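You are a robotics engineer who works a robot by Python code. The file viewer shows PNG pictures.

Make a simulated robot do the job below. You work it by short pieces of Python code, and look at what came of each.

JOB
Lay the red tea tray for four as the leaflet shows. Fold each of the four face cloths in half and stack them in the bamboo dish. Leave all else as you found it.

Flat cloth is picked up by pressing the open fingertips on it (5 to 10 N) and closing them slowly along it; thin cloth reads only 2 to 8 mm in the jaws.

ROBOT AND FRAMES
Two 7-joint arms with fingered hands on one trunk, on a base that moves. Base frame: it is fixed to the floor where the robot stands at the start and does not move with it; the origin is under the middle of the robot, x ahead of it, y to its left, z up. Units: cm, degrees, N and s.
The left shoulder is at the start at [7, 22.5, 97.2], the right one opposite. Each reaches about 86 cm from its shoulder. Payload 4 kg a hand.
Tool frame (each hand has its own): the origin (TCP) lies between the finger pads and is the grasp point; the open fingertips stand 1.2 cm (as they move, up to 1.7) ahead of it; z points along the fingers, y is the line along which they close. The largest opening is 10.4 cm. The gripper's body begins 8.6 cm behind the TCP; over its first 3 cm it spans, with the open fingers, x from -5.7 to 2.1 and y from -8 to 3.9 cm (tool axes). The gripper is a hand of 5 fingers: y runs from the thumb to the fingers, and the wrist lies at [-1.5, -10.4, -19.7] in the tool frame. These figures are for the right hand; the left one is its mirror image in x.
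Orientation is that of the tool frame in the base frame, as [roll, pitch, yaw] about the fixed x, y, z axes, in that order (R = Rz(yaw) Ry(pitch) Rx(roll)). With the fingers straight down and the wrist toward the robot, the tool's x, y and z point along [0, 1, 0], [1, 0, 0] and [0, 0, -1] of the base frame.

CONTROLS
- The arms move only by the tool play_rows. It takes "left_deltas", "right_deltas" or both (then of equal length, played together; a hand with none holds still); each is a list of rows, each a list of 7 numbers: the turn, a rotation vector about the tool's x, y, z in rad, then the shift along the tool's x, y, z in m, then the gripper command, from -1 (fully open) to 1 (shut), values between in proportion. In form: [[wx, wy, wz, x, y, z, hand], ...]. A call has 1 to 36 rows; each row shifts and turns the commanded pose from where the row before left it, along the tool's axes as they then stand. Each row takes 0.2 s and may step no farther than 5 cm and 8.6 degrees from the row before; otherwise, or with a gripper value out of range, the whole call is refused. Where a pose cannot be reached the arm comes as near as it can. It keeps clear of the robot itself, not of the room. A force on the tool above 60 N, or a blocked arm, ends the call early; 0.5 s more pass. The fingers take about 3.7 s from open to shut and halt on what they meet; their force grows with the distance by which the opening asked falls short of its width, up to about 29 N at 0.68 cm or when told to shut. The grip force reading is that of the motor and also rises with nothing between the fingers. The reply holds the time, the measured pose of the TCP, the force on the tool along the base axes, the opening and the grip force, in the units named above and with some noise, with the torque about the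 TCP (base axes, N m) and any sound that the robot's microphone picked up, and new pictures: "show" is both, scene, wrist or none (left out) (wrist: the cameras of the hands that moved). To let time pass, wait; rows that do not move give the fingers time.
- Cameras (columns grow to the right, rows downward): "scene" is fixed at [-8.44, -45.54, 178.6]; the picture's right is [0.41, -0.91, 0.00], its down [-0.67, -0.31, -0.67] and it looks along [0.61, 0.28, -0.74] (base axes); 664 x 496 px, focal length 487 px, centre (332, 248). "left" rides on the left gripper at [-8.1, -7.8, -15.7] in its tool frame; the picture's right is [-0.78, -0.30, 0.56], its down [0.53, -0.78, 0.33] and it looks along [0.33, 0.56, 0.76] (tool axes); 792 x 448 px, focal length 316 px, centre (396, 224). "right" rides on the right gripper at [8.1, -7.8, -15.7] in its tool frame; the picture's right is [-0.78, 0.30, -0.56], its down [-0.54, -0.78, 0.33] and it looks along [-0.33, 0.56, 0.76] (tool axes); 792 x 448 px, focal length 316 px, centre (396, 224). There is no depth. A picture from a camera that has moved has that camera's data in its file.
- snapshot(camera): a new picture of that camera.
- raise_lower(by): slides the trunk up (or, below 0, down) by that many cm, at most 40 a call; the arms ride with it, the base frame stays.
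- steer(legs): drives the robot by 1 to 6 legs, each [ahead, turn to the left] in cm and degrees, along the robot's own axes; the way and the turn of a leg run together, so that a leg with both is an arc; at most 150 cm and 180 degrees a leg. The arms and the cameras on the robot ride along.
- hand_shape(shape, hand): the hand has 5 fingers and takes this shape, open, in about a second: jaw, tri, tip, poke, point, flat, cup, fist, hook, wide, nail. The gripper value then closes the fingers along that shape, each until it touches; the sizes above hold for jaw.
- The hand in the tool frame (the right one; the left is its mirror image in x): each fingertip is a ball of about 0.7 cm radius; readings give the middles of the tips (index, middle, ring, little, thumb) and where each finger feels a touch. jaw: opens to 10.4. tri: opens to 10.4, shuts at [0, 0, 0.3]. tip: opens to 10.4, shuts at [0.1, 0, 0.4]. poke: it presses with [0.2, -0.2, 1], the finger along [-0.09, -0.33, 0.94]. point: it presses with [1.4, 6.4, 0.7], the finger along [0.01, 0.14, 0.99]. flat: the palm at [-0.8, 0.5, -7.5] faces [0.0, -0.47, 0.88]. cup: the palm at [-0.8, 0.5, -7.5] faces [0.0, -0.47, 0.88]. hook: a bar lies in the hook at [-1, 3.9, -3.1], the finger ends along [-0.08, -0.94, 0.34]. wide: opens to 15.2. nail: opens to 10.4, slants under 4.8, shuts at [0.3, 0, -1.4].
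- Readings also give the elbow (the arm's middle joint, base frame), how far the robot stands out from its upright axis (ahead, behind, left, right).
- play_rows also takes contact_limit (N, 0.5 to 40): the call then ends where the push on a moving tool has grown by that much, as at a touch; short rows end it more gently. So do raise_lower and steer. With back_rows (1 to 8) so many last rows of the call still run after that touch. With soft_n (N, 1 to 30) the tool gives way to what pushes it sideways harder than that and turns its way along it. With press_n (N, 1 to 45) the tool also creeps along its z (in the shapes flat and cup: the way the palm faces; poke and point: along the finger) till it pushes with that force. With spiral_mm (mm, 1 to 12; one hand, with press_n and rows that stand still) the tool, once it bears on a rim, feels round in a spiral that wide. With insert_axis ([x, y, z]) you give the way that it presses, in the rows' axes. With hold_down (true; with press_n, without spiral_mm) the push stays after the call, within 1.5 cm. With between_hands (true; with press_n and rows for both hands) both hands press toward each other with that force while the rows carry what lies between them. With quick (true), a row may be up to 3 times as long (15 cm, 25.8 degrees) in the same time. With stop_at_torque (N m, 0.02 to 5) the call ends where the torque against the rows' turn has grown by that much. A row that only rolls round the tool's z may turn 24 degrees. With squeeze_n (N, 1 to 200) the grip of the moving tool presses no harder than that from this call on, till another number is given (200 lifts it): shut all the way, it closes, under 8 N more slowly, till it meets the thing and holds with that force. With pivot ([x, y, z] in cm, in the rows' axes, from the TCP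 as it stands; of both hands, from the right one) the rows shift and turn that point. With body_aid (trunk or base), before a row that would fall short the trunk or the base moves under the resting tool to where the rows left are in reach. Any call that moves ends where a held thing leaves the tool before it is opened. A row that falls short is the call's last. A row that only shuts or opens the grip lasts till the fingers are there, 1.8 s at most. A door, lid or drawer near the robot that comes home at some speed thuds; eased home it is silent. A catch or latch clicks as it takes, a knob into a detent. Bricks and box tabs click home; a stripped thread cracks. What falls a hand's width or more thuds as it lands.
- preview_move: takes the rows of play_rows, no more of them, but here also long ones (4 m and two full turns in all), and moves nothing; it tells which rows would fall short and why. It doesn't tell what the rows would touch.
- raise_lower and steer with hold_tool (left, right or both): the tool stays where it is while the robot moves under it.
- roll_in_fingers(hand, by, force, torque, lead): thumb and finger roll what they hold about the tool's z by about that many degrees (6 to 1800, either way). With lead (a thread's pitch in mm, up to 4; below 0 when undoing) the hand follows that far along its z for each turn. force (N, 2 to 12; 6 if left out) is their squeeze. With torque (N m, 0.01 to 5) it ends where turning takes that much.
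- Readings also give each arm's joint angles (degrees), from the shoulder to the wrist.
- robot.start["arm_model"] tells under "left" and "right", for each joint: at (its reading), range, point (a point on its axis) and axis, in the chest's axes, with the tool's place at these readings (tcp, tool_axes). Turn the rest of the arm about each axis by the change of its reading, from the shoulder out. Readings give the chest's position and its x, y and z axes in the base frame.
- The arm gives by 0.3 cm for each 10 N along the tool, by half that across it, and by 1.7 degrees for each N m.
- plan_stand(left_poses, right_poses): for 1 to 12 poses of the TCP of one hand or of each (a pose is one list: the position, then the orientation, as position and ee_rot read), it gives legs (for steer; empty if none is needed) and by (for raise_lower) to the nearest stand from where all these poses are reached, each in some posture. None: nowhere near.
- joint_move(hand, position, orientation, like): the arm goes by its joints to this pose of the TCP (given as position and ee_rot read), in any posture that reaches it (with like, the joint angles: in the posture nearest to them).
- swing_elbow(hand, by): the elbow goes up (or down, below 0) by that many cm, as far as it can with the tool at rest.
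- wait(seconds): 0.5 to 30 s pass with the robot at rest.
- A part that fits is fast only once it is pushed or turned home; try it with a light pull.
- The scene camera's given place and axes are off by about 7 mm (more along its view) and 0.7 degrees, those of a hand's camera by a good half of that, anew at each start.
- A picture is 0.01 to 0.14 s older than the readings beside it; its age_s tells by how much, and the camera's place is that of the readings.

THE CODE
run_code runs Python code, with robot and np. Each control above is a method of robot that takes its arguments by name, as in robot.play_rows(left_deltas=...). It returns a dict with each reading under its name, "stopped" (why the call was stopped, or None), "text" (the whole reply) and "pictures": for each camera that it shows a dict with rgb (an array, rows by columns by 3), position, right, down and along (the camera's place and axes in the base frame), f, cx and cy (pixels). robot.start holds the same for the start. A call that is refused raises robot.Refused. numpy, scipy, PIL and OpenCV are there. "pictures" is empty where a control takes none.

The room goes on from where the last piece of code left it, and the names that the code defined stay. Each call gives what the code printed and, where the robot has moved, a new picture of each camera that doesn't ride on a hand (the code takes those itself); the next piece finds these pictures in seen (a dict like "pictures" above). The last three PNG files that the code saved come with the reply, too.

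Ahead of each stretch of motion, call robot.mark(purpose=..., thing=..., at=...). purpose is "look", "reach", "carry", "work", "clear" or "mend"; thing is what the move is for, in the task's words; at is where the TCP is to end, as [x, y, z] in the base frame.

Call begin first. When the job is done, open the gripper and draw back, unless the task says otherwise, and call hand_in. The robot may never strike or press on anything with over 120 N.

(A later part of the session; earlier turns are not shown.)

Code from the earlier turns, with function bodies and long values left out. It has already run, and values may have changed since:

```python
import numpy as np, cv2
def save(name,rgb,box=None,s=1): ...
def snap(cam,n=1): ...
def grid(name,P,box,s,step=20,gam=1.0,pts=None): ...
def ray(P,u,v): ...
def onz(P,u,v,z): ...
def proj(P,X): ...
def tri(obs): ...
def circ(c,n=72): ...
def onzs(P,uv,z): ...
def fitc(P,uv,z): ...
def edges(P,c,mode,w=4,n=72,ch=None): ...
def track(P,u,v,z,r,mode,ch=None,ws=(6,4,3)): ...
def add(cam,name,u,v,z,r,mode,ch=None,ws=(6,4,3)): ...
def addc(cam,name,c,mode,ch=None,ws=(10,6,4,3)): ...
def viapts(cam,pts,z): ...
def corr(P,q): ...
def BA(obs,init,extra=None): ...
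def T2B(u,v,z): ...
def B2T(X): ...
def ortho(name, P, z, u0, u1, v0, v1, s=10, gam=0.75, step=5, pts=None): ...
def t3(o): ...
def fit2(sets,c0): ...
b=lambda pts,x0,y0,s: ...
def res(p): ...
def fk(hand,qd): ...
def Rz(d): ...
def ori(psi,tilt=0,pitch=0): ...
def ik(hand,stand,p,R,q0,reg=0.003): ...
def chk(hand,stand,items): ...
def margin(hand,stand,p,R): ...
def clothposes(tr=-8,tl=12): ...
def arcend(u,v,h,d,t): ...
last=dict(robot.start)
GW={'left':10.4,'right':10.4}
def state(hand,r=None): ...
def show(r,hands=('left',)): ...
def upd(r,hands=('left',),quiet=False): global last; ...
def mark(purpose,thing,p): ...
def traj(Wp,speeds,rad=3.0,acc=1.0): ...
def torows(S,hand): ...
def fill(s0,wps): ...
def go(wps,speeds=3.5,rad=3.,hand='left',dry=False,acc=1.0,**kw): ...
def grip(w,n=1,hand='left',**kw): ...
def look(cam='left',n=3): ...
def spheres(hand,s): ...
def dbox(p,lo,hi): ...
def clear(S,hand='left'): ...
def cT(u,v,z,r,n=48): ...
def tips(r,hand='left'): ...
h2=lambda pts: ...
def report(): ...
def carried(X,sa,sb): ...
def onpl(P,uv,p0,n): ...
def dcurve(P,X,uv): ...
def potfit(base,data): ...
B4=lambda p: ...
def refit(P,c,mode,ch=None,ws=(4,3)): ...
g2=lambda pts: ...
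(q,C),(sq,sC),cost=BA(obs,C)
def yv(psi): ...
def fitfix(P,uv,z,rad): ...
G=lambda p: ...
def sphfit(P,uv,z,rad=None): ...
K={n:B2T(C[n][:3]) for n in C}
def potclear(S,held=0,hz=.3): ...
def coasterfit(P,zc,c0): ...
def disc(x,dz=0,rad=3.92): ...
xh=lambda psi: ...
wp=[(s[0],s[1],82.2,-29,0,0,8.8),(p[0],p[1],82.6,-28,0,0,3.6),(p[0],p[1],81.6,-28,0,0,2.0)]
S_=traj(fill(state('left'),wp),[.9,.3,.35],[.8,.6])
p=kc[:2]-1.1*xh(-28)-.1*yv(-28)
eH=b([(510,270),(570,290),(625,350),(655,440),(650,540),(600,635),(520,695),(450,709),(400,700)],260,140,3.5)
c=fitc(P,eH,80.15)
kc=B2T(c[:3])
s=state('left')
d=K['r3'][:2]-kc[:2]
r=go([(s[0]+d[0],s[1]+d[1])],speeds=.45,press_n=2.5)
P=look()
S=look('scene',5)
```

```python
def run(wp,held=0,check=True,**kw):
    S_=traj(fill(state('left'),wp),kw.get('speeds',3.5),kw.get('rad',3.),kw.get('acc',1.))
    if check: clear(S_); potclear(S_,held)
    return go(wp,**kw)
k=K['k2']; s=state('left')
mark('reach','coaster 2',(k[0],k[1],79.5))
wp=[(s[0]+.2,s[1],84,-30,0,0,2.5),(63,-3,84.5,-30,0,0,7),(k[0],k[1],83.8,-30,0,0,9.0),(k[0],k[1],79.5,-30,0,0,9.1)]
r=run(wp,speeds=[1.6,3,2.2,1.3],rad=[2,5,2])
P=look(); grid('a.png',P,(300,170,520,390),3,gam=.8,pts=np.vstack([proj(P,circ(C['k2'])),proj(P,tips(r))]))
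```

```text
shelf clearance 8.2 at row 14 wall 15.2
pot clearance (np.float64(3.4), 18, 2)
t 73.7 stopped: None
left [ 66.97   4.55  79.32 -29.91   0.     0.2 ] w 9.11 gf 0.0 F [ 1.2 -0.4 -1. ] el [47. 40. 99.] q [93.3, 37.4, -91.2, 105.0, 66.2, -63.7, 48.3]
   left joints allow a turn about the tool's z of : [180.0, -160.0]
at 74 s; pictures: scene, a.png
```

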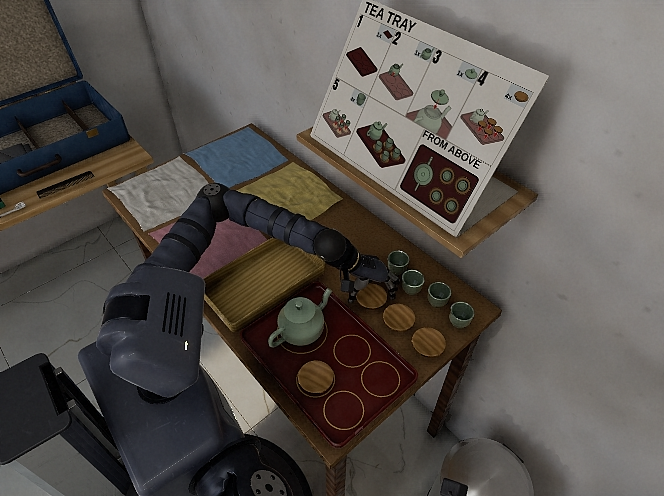

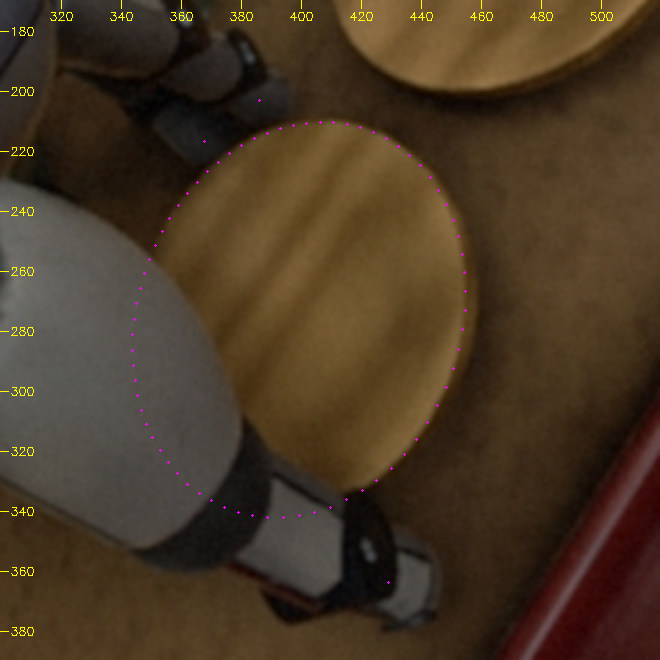

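```python
r=go([(k[0],k[1],79.55,-30,0,0,8.5)],speeds=.3)
r=grip(0,1,squeeze_n=8); sg=state('left'); print(r['left_fingertips'])
P=look(); grid('a.png',P,(300,170,520,390),3,gam=.8,pts=np.vstack([proj(P,circ(C['k2'])),proj(P,tips(r))]))
```

```text
t 74.6 stopped: None
left [ 67.     4.54  79.66 -29.91   0.     0.2 ] w 8.58 gf 0.2 F [ 0.9  0.1 -1.4] el [47. 40. 99.] q [93.6, 37.4, -91.0, 104.9, 66.5, -63.9, 48.2]
   left joints allow a turn about the tool's z of : [180.0, -160.0]
t 75.9 stopped: None
left [ 67.     4.54  79.64 -29.91   0.     0.2 ] w 7.13 gf 8.1 F [ 0.9  0.1 -1.4] el [47. 40. 99.] q [93.6, 37.4, -91.0, 104.9, 66.5, -63.9, 48.2]
   left_mean force : [0.75, -0.22, -1.37]
   left_touch : [[-0.79, 3.81, 0.39], [0.78, 3.87, 0.41], None, None, [0.05, -3.63, 0.34]]
   right_mean force : [0.79, 0.5, -0.99]
   left joints allow a turn about the tool's z of : [180.0, -160.0]
[[-0.9, 4.19, 0.4], [0.9, 4.46, 0.37], [2.49, -0.7, -5.97], [3.61, -0.82, -6.52], [-0.02, -4.3, 0.34]]
at 76 s; pictures: scene, a.png
```

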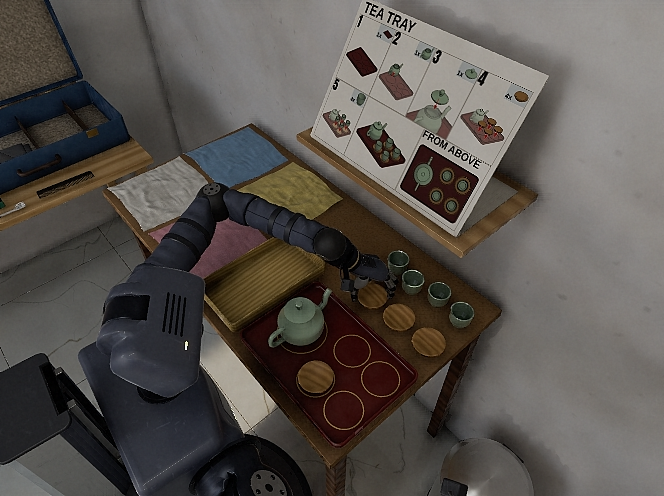

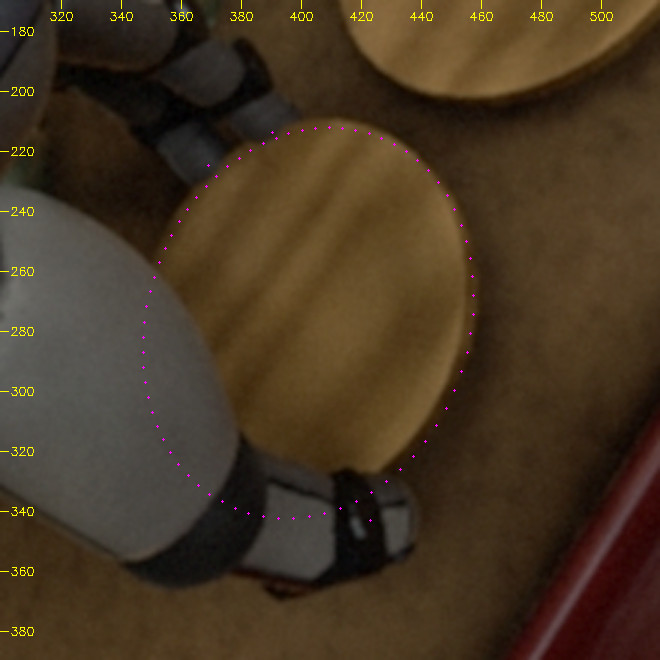

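```python
t=K['r1'][:2]-.17*yv(-30); zp=sg[2]+.72
mark('carry','coaster 2',(*t,zp))
wp=[(66.8,4.3,83.3),(62.5,-3.5,83.6),(t[0],t[1],83.2),(t[0],t[1],81.2,-30,0,0),(t[0],t[1],zp)]
r=run(wp,held=3.9,speeds=[1.6,2.6,2.6,1.2,.5],rad=[2,4,1.8,.2])
P=look(); grid('a.png',P,(300,170,520,390),3,gam=.8,pts=np.vstack([proj(P,circ(np.r_[C['r1'][:2],80.15,3.93])),proj(P,tips(r))]))
```

```text
shelf clearance 8.7 at row 3 wall 15.2
pot clearance (np.float64(2.1), 14, 2)
t 79.0 stopped: None
left [ 52.78  -3.41  80.34 -29.91  -0.1   -0.3 ] w 7.13 gf 8.2 F [-0.3 -0.3 -1.5] el [ 50.  34. 101.] q [96.5, 25.8, -91.1, 125.2, 59.4, -78.6, 78.2]
   left_touch : [[-0.75, 3.87, 0.36], [0.83, 3.88, 0.44], None, None, [0.12, -3.8, 0.27]]
   left joints allow a turn about the tool's z of : [230.0, -130.0]
at 79 s; pictures: scene, a.png
```

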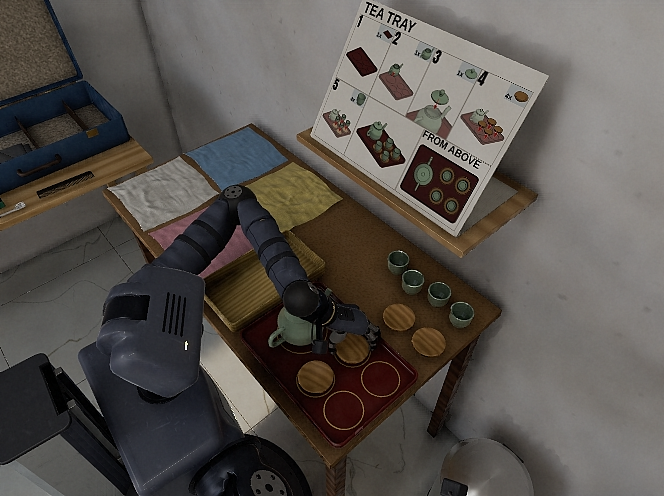

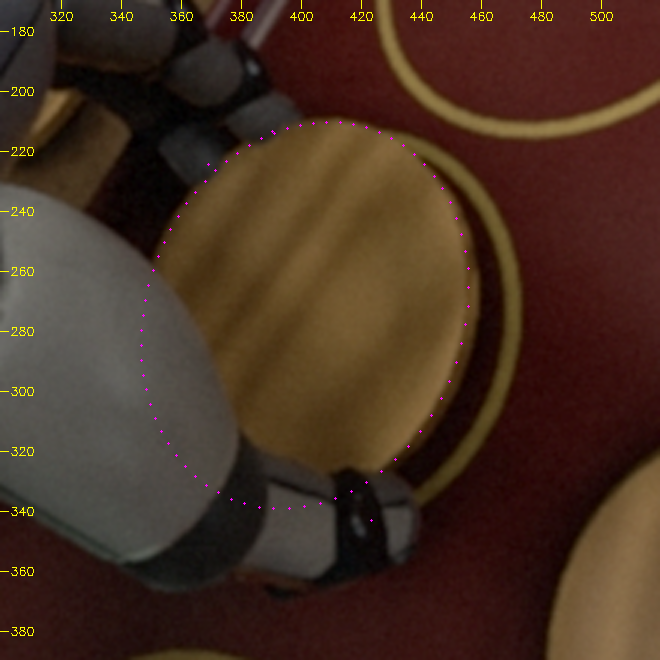

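```python
TGT={'left':None,'right':None}
def start(hand):
    s=state(hand)
    if TGT[hand] is not None and np.abs(TGT[hand][:3]-s[:3]).max()<.4 and np.abs(TGT[hand][3:6]-s[3:6]).max()<1.5: s[:6]=.65*TGT[hand][:6]+.35*s[:6]
    return s
def go(wps,speeds=3.5,rad=3.,hand='left',dry=False,acc=1.0,**kw):
    S=traj(fill(start(hand),wps),speeds,rad,acc); rows=torows(S,hand)
    if dry:
        print(len(rows),robot.preview_move(**{hand+'_deltas':rows[:36]})['text']); return S
    for i in range(0,len(rows),36):
        r=robot.play_rows(**{hand+'_deltas':rows[i:i+36]},**kw); GW[hand]=S[min(i+36,len(rows))][6]
        upd(r,(hand,))
        if r['stopped']: break
    TGT[hand]=None if (r['stopped'] or 'press_n' in kw) else S[-1].copy()
    return r
TGT['left']=np.r_[t,zp,-30,0,0,0]
mark('clear','coaster 2',(*t,83.5))
r=grip(8.6,1)
k=K['k3']; mark('reach','coaster 3',(k[0],k[1],79.6))
wp=[(t[0],t[1],83.6,-30,0,0,8.8),(k[0],k[1],83.6,-30,0,0,9.1),(k[0],k[1],79.6,-30,0,0,8.9)]
r=run(wp,speeds=[1.6,2.8,1.3],rad=[2,2])
assert not r['stopped']
r=grip(0,1,squeeze_n=8); sg=state('left')
P=look(); grid('a.png',P,(300,170,520,390),3,gam=.8,pts=np.vstack([proj(P,circ(C['k3'])),proj(P,tips(r))]))
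```

```text
t 80.5 stopped: None
left [ 52.8   -3.39  80.38 -29.91  -0.1   -0.3 ] w 8.6 gf 0.1 F [-0.4 -0.2 -1.9] el [ 50.  34. 101.] q [96.5, 25.8, -91.0, 125.2, 59.5, -78.6, 78.1]
   left_mean force : [-0.34, -0.03, -1.88]
   right_mean force : [0.37, 0.15, -1.04]
   left joints allow a turn about the tool's z of : [230.0, -130.0]
shelf clearance 8.4 at row 9 wall 14.6
pot clearance (np.float64(2.0), 0, 2)
t 83.3 stopped: None
left [ 67.58  -4.51  79.53 -29.91  -0.1   -0.3 ] w 8.92 gf 0.1 F [-1.  -0.  -2.2] el [51. 32. 99.] q [92.9, 22.4, -90.8, 95.4, 63.5, -65.8, 53.9]
   left joints allow a turn about the tool's z of : [120.0, -130.0]
t 84.8 stopped: None
left [ 67.58  -4.52  79.58 -29.91  -0.1   -0.3 ] w 7.06 gf 7.9 F [-1.  -0.  -2.2] el [51. 32. 99.] q [93.0, 22.4, -90.8, 95.4, 63.5, -65.8, 54.0]
   left_mean force : [-0.93, 0.41, -2.22]
   left_touch : [[-0.63, 3.84, 0.41], [0.79, 3.93, 0.44], None, None, [0.12, -3.75, 0.3]]
   right_mean force : [0.31, -0.02, -0.8]
   left joints allow a turn about the tool's z of : [120.0, -130.0]
at 85 s; pictures: scene, a.png
```

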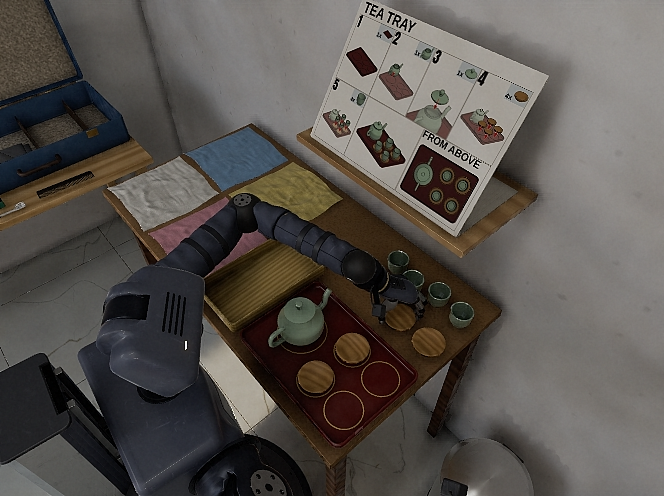

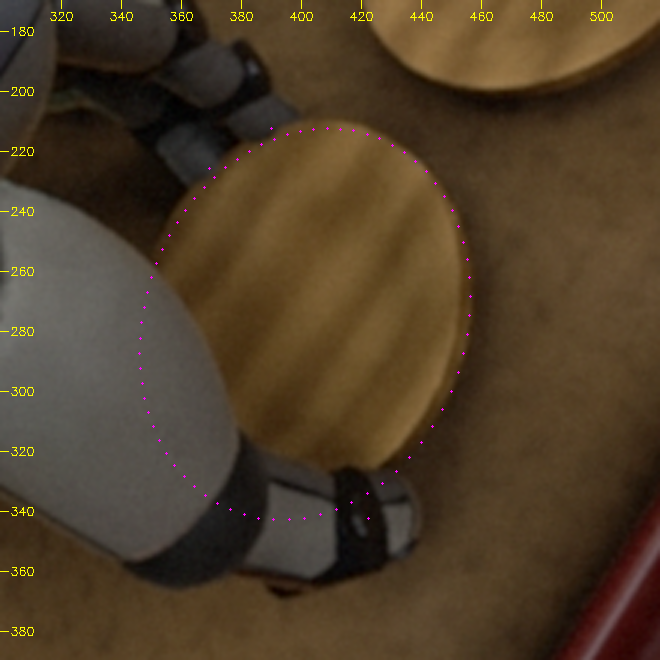

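```python
t=K['r4'][:2]-.17*yv(-30)-.05*xh(-30); zp=sg[2]+.72
mark('carry','coaster 3',(*t,zp))
wp=[(67.3,-4.7,83.5),(t[0],t[1],83.5),(t[0],t[1],81.2,-30,0,0),(t[0],t[1],zp)]
kw=dict(speeds=[1.6,3.2,1.2,.5],rad=[2,2,.2])
rows=torows(traj(fill(start('left'),wp),**kw),'left'); pv=robot.preview_move(left_deltas=rows)['text']; print(pv)
assert pv.startswith('every row')
r=run(wp,held=3.9,**kw)
P=look(); grid('a.png',P,(300,170,520,390),3,gam=.8,pts=np.vstack([proj(P,circ(np.r_[C['r4'][:2],80.15,3.93])),proj(P,tips(r))]))
```

```text
every row is in reach
left fingertips at the last pose, as now bent (base frame): [[34.4, -33.0, 79.8], [35.9, -32.0, 79.8], [34.2, -26.9, 86.2], [35.1, -26.2, 86.8], [30.1, -25.4, 79.9]]
shelf clearance 8.6 at row 3 wall 14.6
pot clearance (np.float64(7.2), 0, 1)
t 88.6 stopped: None
left [ 41.7  -12.78  80.26 -30.31   0.     0.  ] w 7.06 gf 7.7 F [ 2.1 -0.7  0.5] el [ 51.  19. 103.] q [99.2, 0.5, -90.5, 124.4, 60.7, -90.1, 99.5]
   left_touch : [[-0.66, 3.91, 0.38], [0.75, 3.85, 0.31], None, None, [0.11, -3.64, 0.3]]
   left joints allow a turn about the tool's z of : [210.0, -80.0]
at 89 s; pictures: scene, a.png
```

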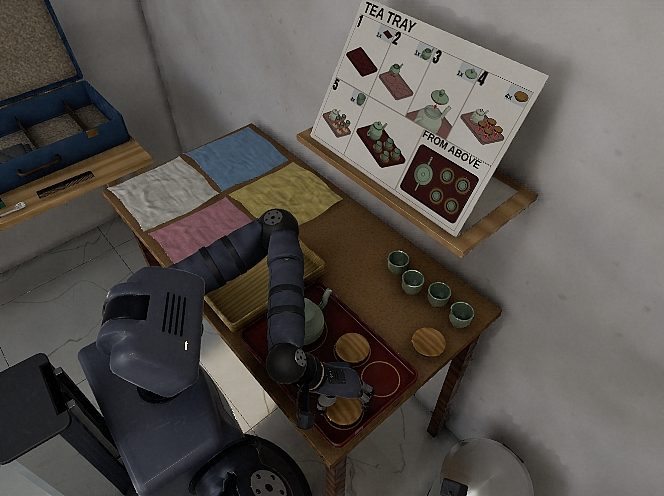

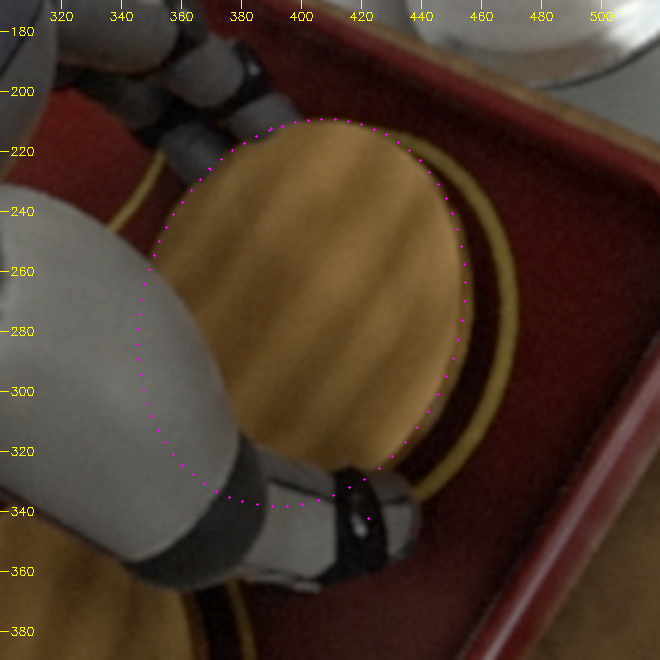

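```python
mark('clear','coaster 3',(*t,83.5))
r=grip(8.5,1)
k=K['k4']; mark('reach','coaster 4',(k[0],k[1],79.6))
wp=[(t[0],t[1],83.6,-30,0,0,8.7),(k[0],k[1],83.6,-30,0,0,9.1),(k[0],k[1],79.6,-30,0,0,8.9)]
r=run(wp,speeds=[1.6,3.4,1.3],rad=[2,2])
assert not r['stopped']
r=grip(0,1,squeeze_n=8); sg=state('left')
P=look(); grid('a.png',P,(300,170,520,390),3,gam=.8,pts=np.vstack([proj(P,circ(C['k4'])),proj(P,tips(r))]))
assert 6.8<r['left_width']<7.4
t=K['r2'][:2]-.17*yv(-30)-.03*xh(-30); zp=sg[2]+.72
mark('carry','coaster 4',(*t,zp))
wp=[(k[0]-.2,k[1],83.4),(t[0],t[1],83.4),(t[0],t[1],81.2,-30,0,0),(t[0],t[1],zp)]
r=run(wp,held=3.9,speeds=[1.6,2.8,1.2,.5],rad=[2,2,.2])
P=look(); grid('b.png',P,(300,170,520,390),3,gam=.8,pts=np.vstack([proj(P,circ(np.r_[C['r2'][:2],80.15,3.93])),proj(P,tips(r))]))
```

```text
t 90.1 stopped: None
left [ 41.69 -12.79  80.25 -30.31   0.     0.  ] w 8.51 gf 0.0 F [ 2.1 -0.8 -0.4] el [ 51.  19. 103.] q [99.2, 0.5, -90.5, 124.4, 60.7, -90.1, 99.4]
   left_mean force : [1.6, -1.54, -0.29]
   right_mean force : [-0.09, 0.24, -0.92]
   left joints allow a turn about the tool's z of : [210.0, -80.0]
shelf clearance 8.3 at row 13 wall 14.4
pot clearance (np.float64(11.7), 0, 4)
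t 93.7 stopped: None
left [ 67.76 -13.93  79.63 -29.91   0.     0.  ] w 8.9 gf 0.0 F [ 0.7  0.8 -0.8] el [ 51.  23. 100.] q [93.9, 6.2, -91.8, 80.7, 64.3, -66.1, 55.5]
   left joints allow a turn about the tool's z of : [90.0, -80.0]
t 95.2 stopped: None
left [ 67.76 -13.9   79.62 -29.91   0.     0.  ] w 7.08 gf 8.2 F [ 0.9  0.7 -0.8] el [ 51.  23. 100.] q [93.9, 6.2, -91.8, 80.7, 64.3, -66.1, 55.5]
   left_mean force : [1.06, 0.4, -0.75]
   left_touch : [[-0.84, 3.8, 0.5], [0.82, 3.83, 0.29], None, None, [0.1, -3.79, 0.31]]
   right_mean force : [-0.04, 0.58, -1.0]
   left joints allow a turn about the tool's z of : [90.0, -80.0]
shelf clearance 8.5 at row 3 wall 14.4
pot clearance (np.float64(10.3), 13, 2)
t 98.1 stopped: None
left [ 52.75 -12.83  80.31 -29.91   0.     0.  ] w 7.06 gf 8.1 F [ 0.3 -1.  -0.2] el [ 51.  24. 102.] q [97.3, 8.4, -91.7, 110.8, 60.0, -79.4, 81.1]
   left_touch : [[-0.83, 3.85, 0.44], [0.85, 3.81, 0.44], None, None, [0.04, -3.87, 0.31]]
   left joints allow a turn about the tool's z of : [180.0, -100.0]
at 98 s; pictures: scene, a.png, b.png
```

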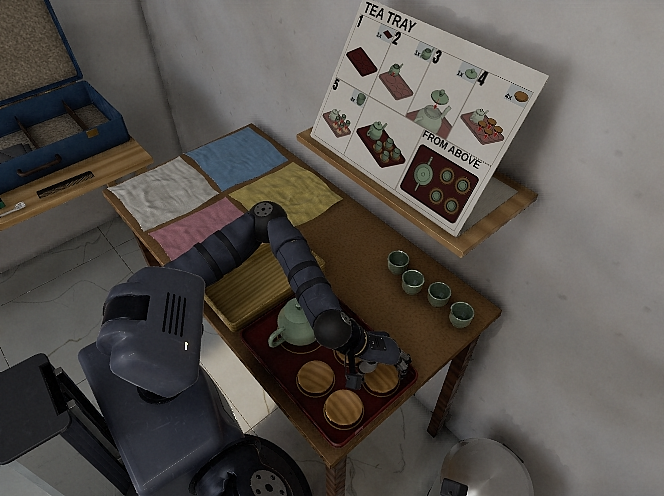

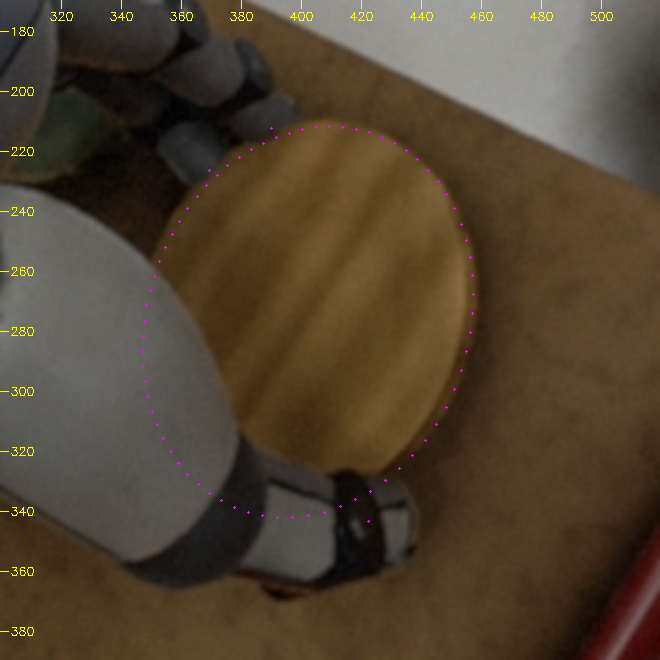

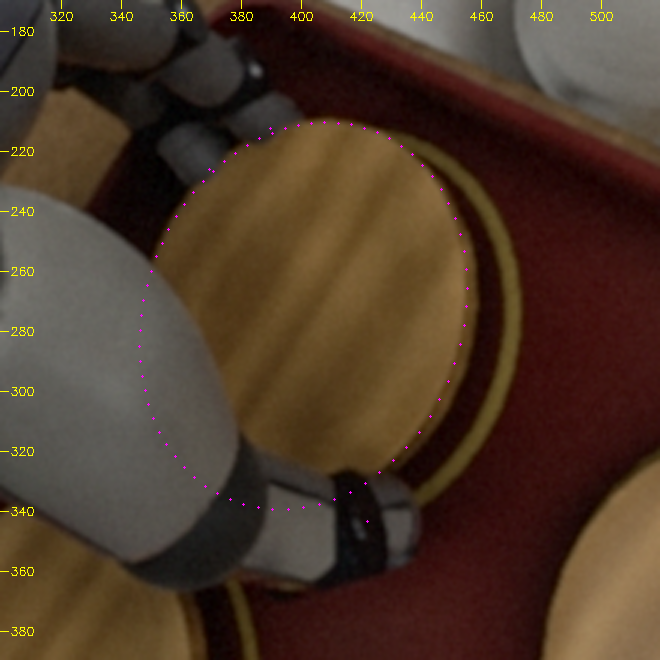

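```python
mark('clear','coaster 4',(*t,84))
r=grip(8.5,1)
k=K['c4']; mark('reach','cup 1',(k[0],k[1],81.6))
wp=[(t[0],t[1],84,-30,0,0,8.5),(68,-14,85.6,-28,0,0,8),(k[0],k[1],85.6,-27,0,0,7.6),(k[0],k[1],81.6,-27,0,0,7.2)]
kw=dict(speeds=[1.6,3.3,3,1.3],rad=[2,4,1.8])
rows=torows(traj(fill(start('left'),wp),**kw),'left'); pv=robot.preview_move(left_deltas=rows)['text']; print(pv)
assert pv.startswith('every row')
r=run(wp,**kw)
P=look(); grid('a.png',P,(300,170,520,390),3,gam=.8,pts=np.vstack([proj(P,circ(C['c4'])),proj(P,tips(r))]))
```

```text
t 99.6 stopped: None
left [ 52.77 -12.82  80.34 -29.91   0.     0.  ] w 8.44 gf 0.1 F [ 0.4 -0.9 -0.1] el [ 51.  24. 102.] q [97.3, 8.5, -91.7, 110.8, 60.0, -79.4, 81.1]
   left_mean force : [-0.09, -1.09, -0.12]
   right_mean force : [-0.03, 0.79, -0.97]
   left joints allow a turn about the tool's z of : [180.0, -100.0]
every row is in reach
left fingertips at the last pose, as now bent (base frame): [[67.5, -50.3, 81.2], [68.9, -49.2, 81.2], [66.6, -43.7, 87.3], [67.4, -43.0, 87.8], [62.0, -41.8, 81.3]]
shelf clearance 3.1 at row 11 wall 3.9
pot clearance (np.float64(10.3), 0, 2)
t 103.2 stopped: None
left [ 78.28 -14.59  81.61 -27.41   0.    -0.2 ] w 7.25 gf 0.1 F [ 0.8  0.2 -0.6] el [51. 16. 99.] q [92.7, -5.2, -86.6, 46.3, 70.5, -61.8, 32.9]
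   left joints allow a turn about the tool's z of : [40.0, -40.0]
at 103 s; pictures: scene, a.png
```

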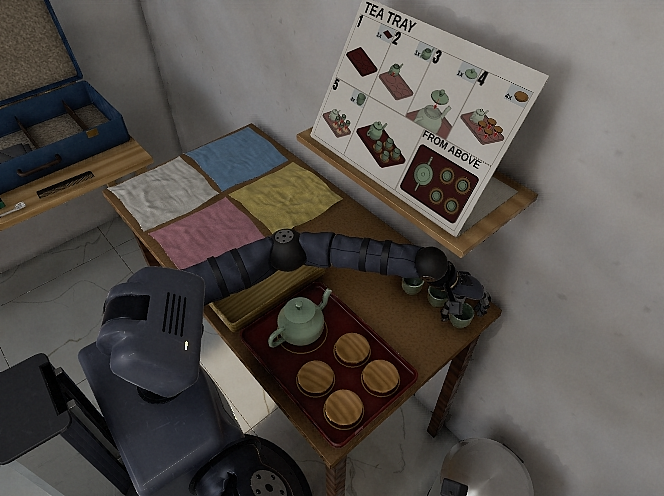

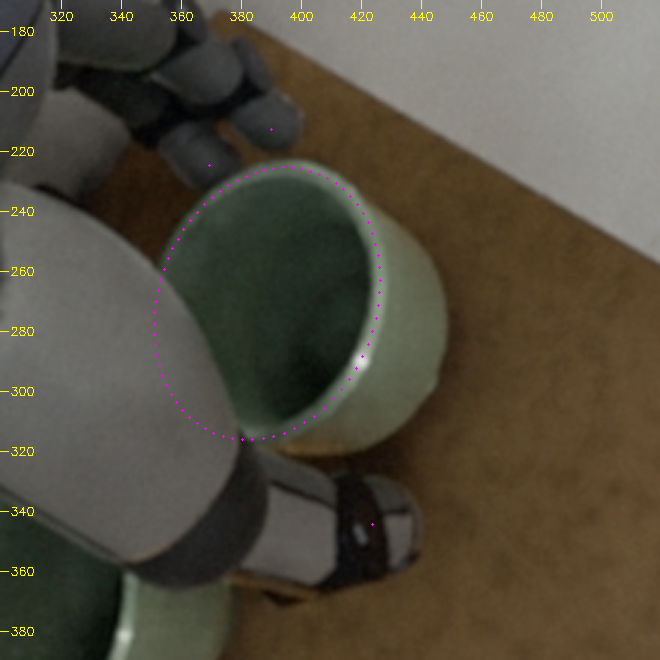

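```python
S=look('scene',6); KC={}
for n in ('r1','r2','r3','r4'):
    c=refit(S,np.r_[C[n][:2],80.15,3.85],'fall',[0,1,0],(1.6,1.4)); KC[n]=B2T(c[:3]); print(n,KC[n].round(2),(KC[n]-K[n])[:2].round(2),c[3].round(2))
r=grip(0,1,squeeze_n=8); sg=state('left'); print(r['left_fingertips'])
P=look(); cc=refit(P,C['c4'],'peak',None,(5,4)); off=ori(*sg[3:6]).T@(B2T(cc[:3])-sg[:3]); print('cup in hand',off.round(2),cc[3].round(2))
grid('a.png',P,(300,170,520,390),3,gam=.8,pts=np.vstack([proj(P,circ(cc)),proj(P,tips(r))]))
grid('b.png',S,(280,320,410,440),7,gam=.8,pts=np.vstack([proj(S,circ(np.r_[T2B(*KC[n]),3.9])) for n in KC]))
```

```text
r1 [52.97 -3.55 80.15] [-0.   -0.08] 3.95
r2 [ 52.88 -12.89  80.15] [-0.07 -0.01] 3.96
r3 [41.93 -3.56 80.15] [-0.03 -0.12] 3.93
r4 [ 41.89 -12.86  80.15] [-0.05  0.  ] 3.95
t 105.1 stopped: None
left [ 78.26 -14.64  81.62 -27.41   0.    -0.2 ] w 4.53 gf 8.1 F [ 0.6  0.4 -0.4] el [51. 16. 99.] q [92.7, -5.3, -86.6, 46.3, 70.6, -61.8, 32.8]
   left_mean force : [0.65, 0.02, -0.52]
   left_touch : [[-0.77, 2.33, 0.39], [0.89, 2.39, 0.44], None, None, [0.01, -2.81, 0.28]]
   right_mean force : [-0.14, 0.83, -1.33]
   left joints allow a turn about the tool's z of : [40.0, -40.0]
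[[-1.03, 2.81, 0.36], [0.85, 3.07, 0.41], [2.53, -0.64, -6.01], [3.7, -0.78, -6.59], [0.08, -3.4, 0.36]]
cup in hand [ 0.04 -0.12 -0.92] 2.62
at 105 s; pictures: scene, a.png, b.png
```

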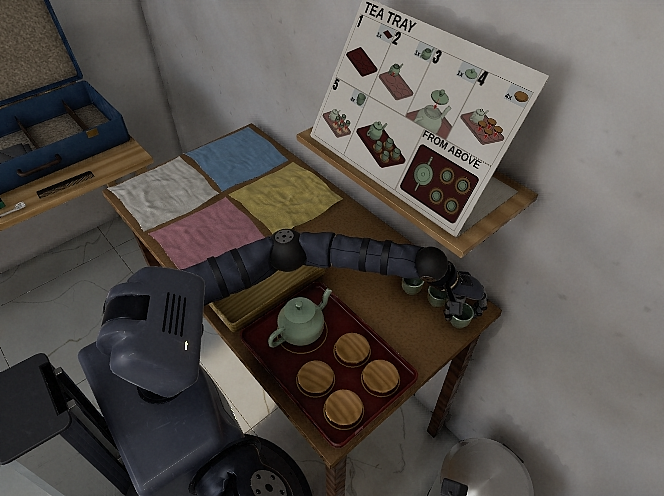

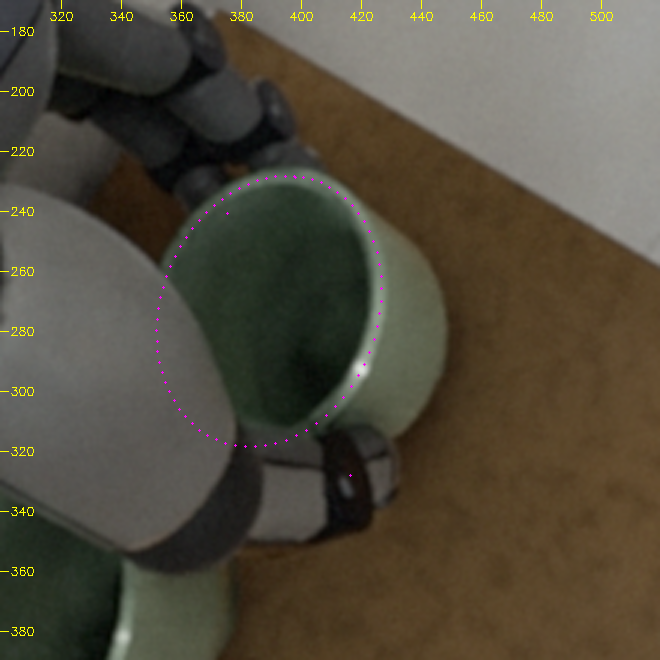

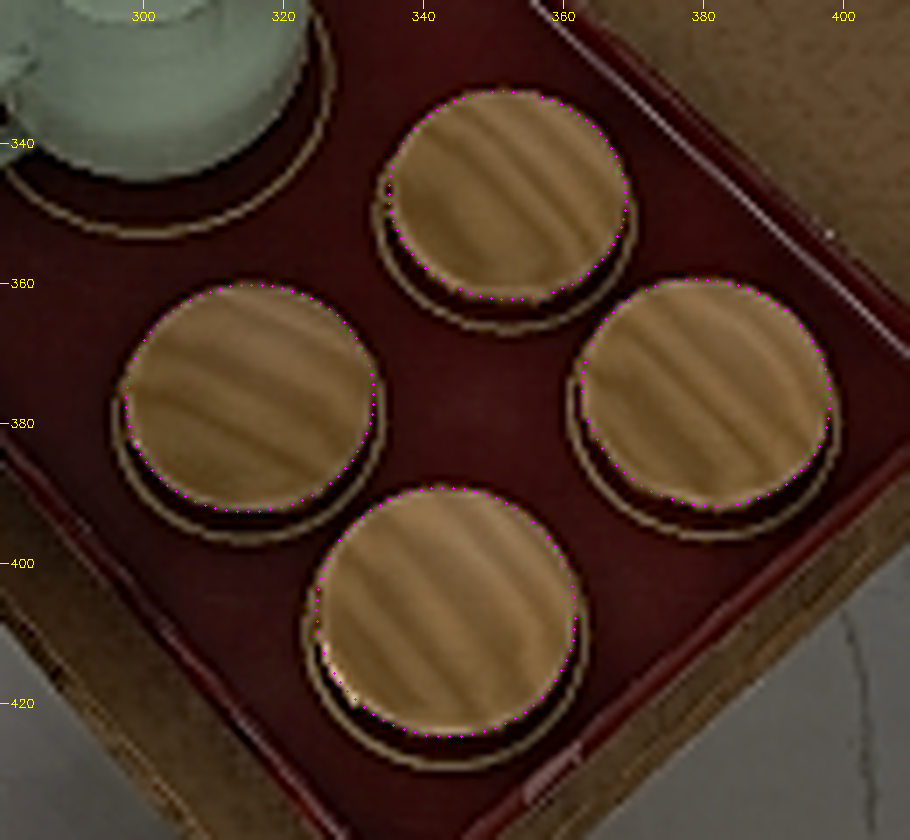

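```python
t=KC['r4'][:2]-(ori(-28)@off)[:2]
mark('carry','cup 1',(*t,83.2))
wp=[(78,-14.6,85.9),(t[0],t[1],86,-28,0,0),(t[0],t[1],83.9)]
r=run(wp,held=2.9,speeds=[1.6,3.4,1.1],rad=[2.2,1.6])
P=look(); s=state('left'); cc=refit(P,np.r_[T2B(*(s[:3]+ori(*s[3:6])@off)),2.63],'peak',None,(5,4)); print('cup',B2T(cc[:3]).round(2),cc[3].round(2),KC['r4'])
grid('a.png',P,(300,170,520,390),3,gam=.8,pts=np.vstack([proj(P,circ(cc)),proj(P,circ(np.r_[T2B(*KC['r4']),3.93]))]))
d=KC['r4'][:2]-B2T(cc[:3])[:2]; assert np.abs(d).max()<.5
r=go([(s[0]+d[0],s[1]+d[1],83.6),(s[0]+d[0],s[1]+d[1],82.7)],speeds=.22,rad=.1,contact_limit=4)
P=look(); grid('b.png',P,(300,170,520,390),3,gam=.8)
```

```text
shelf clearance 2.8 at row 4 wall 4.0
pot clearance (np.float64(13.1), 14, 25)
t 109.2 stopped: None
left [ 41.94 -12.99  83.84 -28.11   0.3    0.2 ] w 4.53 gf 8.4 F [-0.  -0.1 -2.4] el [ 50.  19. 106.] q [104.5, 0.1, -86.8, 122.3, 67.6, -91.1, 99.4]
   left_touch : [[-0.72, 2.23, 0.45], [0.92, 2.32, 0.25], None, None, [0.0, -2.81, 0.26]]
   left joints allow a turn about the tool's z of : [210.0, -70.0]
cup [ 41.83 -12.93  84.76] 2.64 [ 41.88908524 -12.85839624  80.15      ]
t 111.1 stopped: stopped in row 6 (left hand): the force on the tool changed by as much as was asked; the commanded pose now lies on the row's line, as far along as the tool got
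left [ 41.99 -12.95  83.06 -28.11   0.3    0.1 ] w 4.58 gf 7.8 F [0.5 0.6 0.3] el [ 50.  19. 105.] q [103.7, 0.1, -87.8, 122.5, 66.4, -90.8, 99.8]
   left_touch : [[-0.73, 2.31, 0.41], [0.81, 2.47, 0.34], None, None, [0.13, -2.81, 0.27]]
   left joints allow a turn about the tool's z of : [210.0, -70.0]
   stopped in row 6 (left hand) : the force on the tool changed by as much as was asked; the commanded pose now lies on the row's line, as far along as the tool got
at 111 s; pictures: scene, a.png, b.png
```

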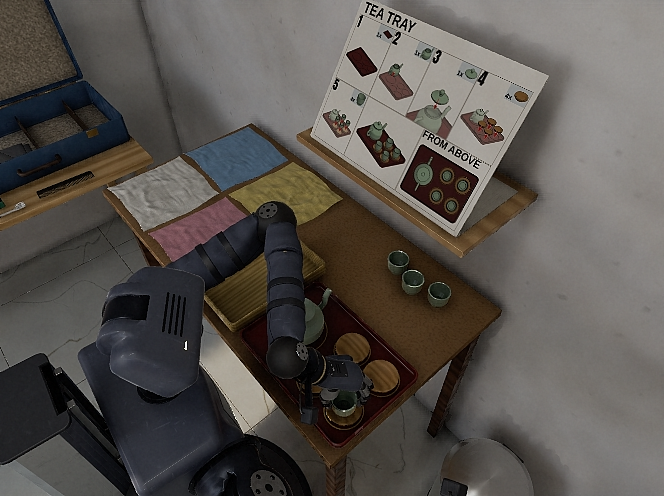

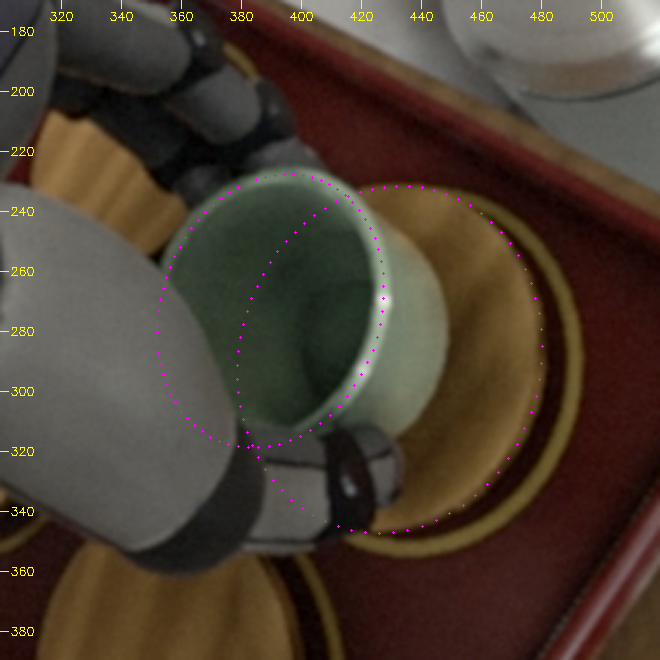

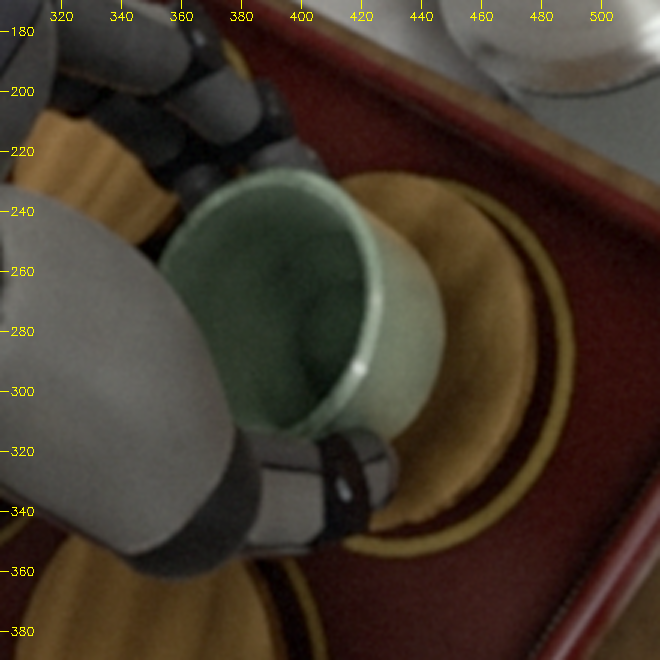

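```python
def nextcup(i,cn,rn,via_in,via_out,psi=-27):
    global off,sg
    s=start('left')
    mark('clear',f'cup {i-1}',(s[0],s[1],86.6))
    r=grip(6.6,1)
    k=K[cn]; mark('reach',f'cup {i}',(k[0],k[1],81.6))
    wp=[(s[0],s[1],87.2,s[3],0,0,6.9)]+[(*v,86.2,psi,0,0,7.2) for v in via_in]+[(k[0],k[1],85.7,psi,0,0,7.4),(k[0],k[1],81.6,psi,0,0,6.9)]
    r=run(wp,speeds=[1.6]+[3.4]*(len(via_in)+1)+[1.3],rad=[1.6]+[5]*len(via_in)+[1.8]); assert not r['stopped']
    r=grip(0,1,squeeze_n=8); sg=state('left')
    P=look(); cc=refit(P,C[cn],'peak',None,(5,4)); off=ori(*sg[3:6]).T@(B2T(cc[:3])-sg[:3]); print('cup in hand',off.round(2),cc[3].round(2))
    grid('a.png',P,(300,170,520,390),3,gam=.8,pts=np.vstack([proj(P,circ(cc)),proj(P,tips(r))]))
    assert 4.2<r['left_width']<4.9 and np.abs(off[:2]).max()<.5
    t=KC[rn][:2]-(ori(psi-1)@off)[:2]; zp=sg[2]+1.55
    mark('carry',f'cup {i}',(*t,zp))
    wp=[(k[0]-.3,k[1],85.9)]+[(*v,86) for v in via_out]+[(t[0],t[1],86,psi-1,0,0),(t[0],t[1],83.9),(t[0],t[1],zp)]
    r=run(wp,held=2.9,speeds=[1.6]+[3.4]*(len(via_out)+1)+[1.1,.45],rad=[2.2]+[5]*len(via_out)+[1.6,.2])
    P=look(); s=state('left'); cc=refit(P,np.r_[T2B(*(s[:3]+ori(*s[3:6])@off)),2.63],'peak',None,(5,4)); print('cup',B2T(cc[:3]).round(2),cc[3].round(2),KC[rn].round(2))
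    grid('b.png',P,(300,170,520,390),3,gam=.8,pts=np.vstack([proj(P,circ(cc)),proj(P,circ(np.r_[T2B(*KC[rn]),3.93]))]))
nextcup(2,'c3','r3',[],[])
```

```text
t 112.5 stopped: None
left [ 42.   -12.97  83.04 -28.11   0.3    0.2 ] w 6.6 gf 0.1 F [ 0.5  0.2 -0.7] el [ 50.  19. 105.] q [103.7, 0.1, -87.8, 122.5, 66.4, -90.8, 99.8]
   left_mean force : [0.58, 0.15, -0.31]
   right_mean force : [-0.26, 0.59, -0.72]
   left joints allow a turn about the tool's z of : [210.0, -70.0]
shelf clearance 2.9 at row 15 wall 3.3
pot clearance (np.float64(11.6), 8, 8)
t 117.0 stopped: None
left [ 78.84  -6.91  81.61 -26.91  -0.4   -0.1 ] w 6.92 gf 0.1 F [ 0.8  1.6 -0.1] el [51. 24. 99.] q [92.8, 8.6, -87.3, 60.6, 71.5, -62.0, 34.0]
   left joints allow a turn about the tool's z of : [50.0, -70.0]
t 118.7 stopped: None
left [ 78.84  -6.91  81.6  -26.91  -0.4   -0.1 ] w 4.67 gf 7.9 F [0.9 1.5 0. ] el [51. 24. 99.] q [92.8, 8.6, -87.3, 60.6, 71.4, -62.0, 34.0]
   left_mean force : [1.5, 0.96, -0.03]
   left_touch : [[-0.64, 2.46, 0.35], [0.73, 2.53, 0.24], None, None, [0.01, -2.83, 0.31]]
   right_mean force : [0.01, 0.97, -0.53]
   left joints allow a turn about the tool's z of : [50.0, -70.0]
cup in hand [-0.13 -0.08 -0.94] 2.61
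shelf clearance 2.8 at row 5 wall 3.4
pot clearance (np.float64(4.0), 14, 25)
t 123.1 stopped: None
left [ 42.05  -3.5   83.15 -27.71  -0.2   -0.2 ] w 4.53 gf 8.2 F [ 0.   0.7 -1.4] el [ 50.  29. 105.] q [102.6, 16.8, -86.2, 139.1, 66.8, -91.8, 99.8]
   left_touch : [[-0.72, 2.46, 0.41], [0.72, 2.46, 0.35], None, None, [-0.02, -2.83, 0.28]]
   left joints allow a turn about the tool's z of : [260.0, -80.0]
cup [41.84 -3.61 84.09] 2.61 [41.93 -3.56 80.15]
at 123 s; pictures: scene, a.png, b.png
```

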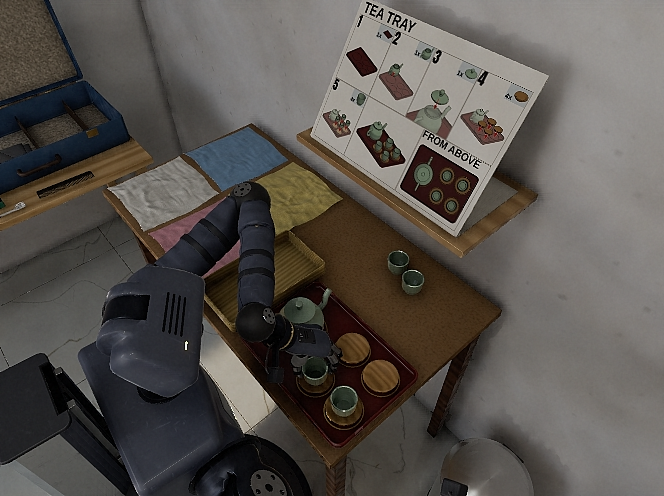

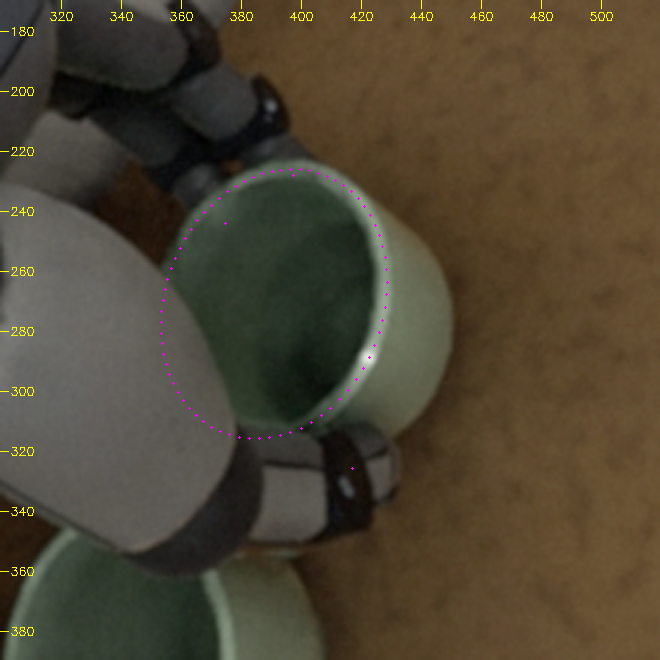

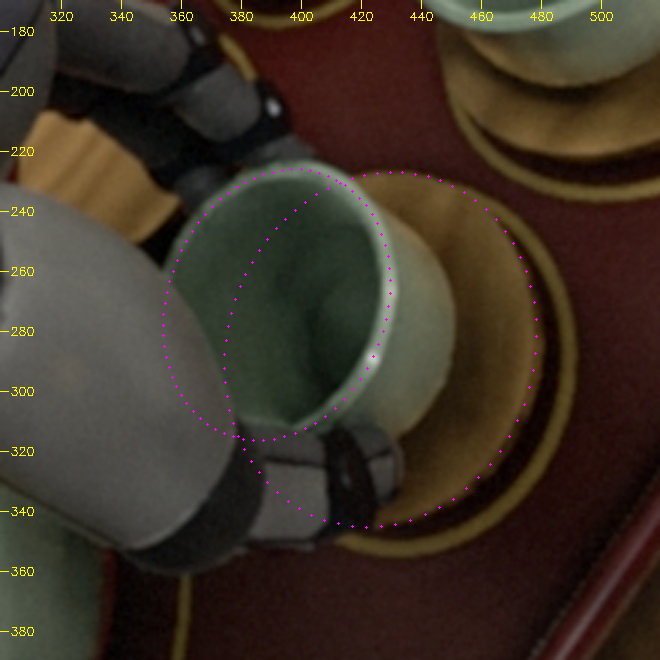

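```python
nextcup(3,'c2','r2',[],[])
```

```text
t 124.6 stopped: None
left [ 42.05  -3.49  83.15 -27.71  -0.2   -0.2 ] w 6.67 gf 0.1 F [-0.1  0.6 -0.9] el [ 50.  29. 105.] q [102.6, 16.8, -86.2, 139.1, 66.8, -91.8, 99.8]
   left_mean force : [0.18, 0.65, -1.02]
   right_mean force : [-0.07, 0.74, -0.19]
   left joints allow a turn about the tool's z of : [260.0, -80.0]
shelf clearance 2.9 at row 15 wall 5.3
pot clearance (np.float64(3.2), 8, 8)
t 129.1 stopped: None
left [ 76.9    0.03  81.64 -26.91   0.    -0.1 ] w 7.11 gf 0.0 F [-0.1 -0.7 -2.9] el [51. 32. 99.] q [92.1, 21.8, -86.4, 76.3, 69.9, -63.6, 36.2]
   left joints allow a turn about the tool's z of : [70.0, -100.0]
t 131.0 stopped: None
left [ 76.89   0.01  81.63 -26.91   0.    -0.1 ] w 4.6 gf 8.3 F [-0.2 -0.8 -2.8] el [51. 32. 99.] q [92.1, 21.8, -86.4, 76.3, 69.9, -63.6, 36.2]
   left_mean force : [-0.43, -0.63, -2.84]
   left_touch : [[-0.56, 2.32, 0.4], [0.81, 2.29, 0.38], None, None, [0.0, -3.05, 0.24]]
   right_mean force : [-0.42, 0.36, -0.41]
   left joints allow a turn about the tool's z of : [70.0, -100.0]
cup in hand [-0.1  -0.26 -0.91] 2.63
shelf clearance 2.8 at row 4 wall 5.4
pot clearance (np.float64(11.1), 8, 2)
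t 134.7 stopped: None
left [ 53.16 -12.97  83.24 -27.91   0.2    0.1 ] w 4.58 gf 8.3 F [ 0.6  0.3 -2.5] el [ 51.  24. 103.] q [99.3, 7.8, -88.6, 109.1, 63.2, -82.5, 80.5]
   left_touch : [[-0.63, 2.16, 0.29], [0.71, 2.27, 0.38], None, None, [-0.05, -2.98, 0.3]]
   left joints allow a turn about the tool's z of : [180.0, -100.0]
cup [ 52.89 -12.97  84.15] 2.61 [ 52.88 -12.89  80.15]
at 135 s; pictures: scene, a.png, b.png
```

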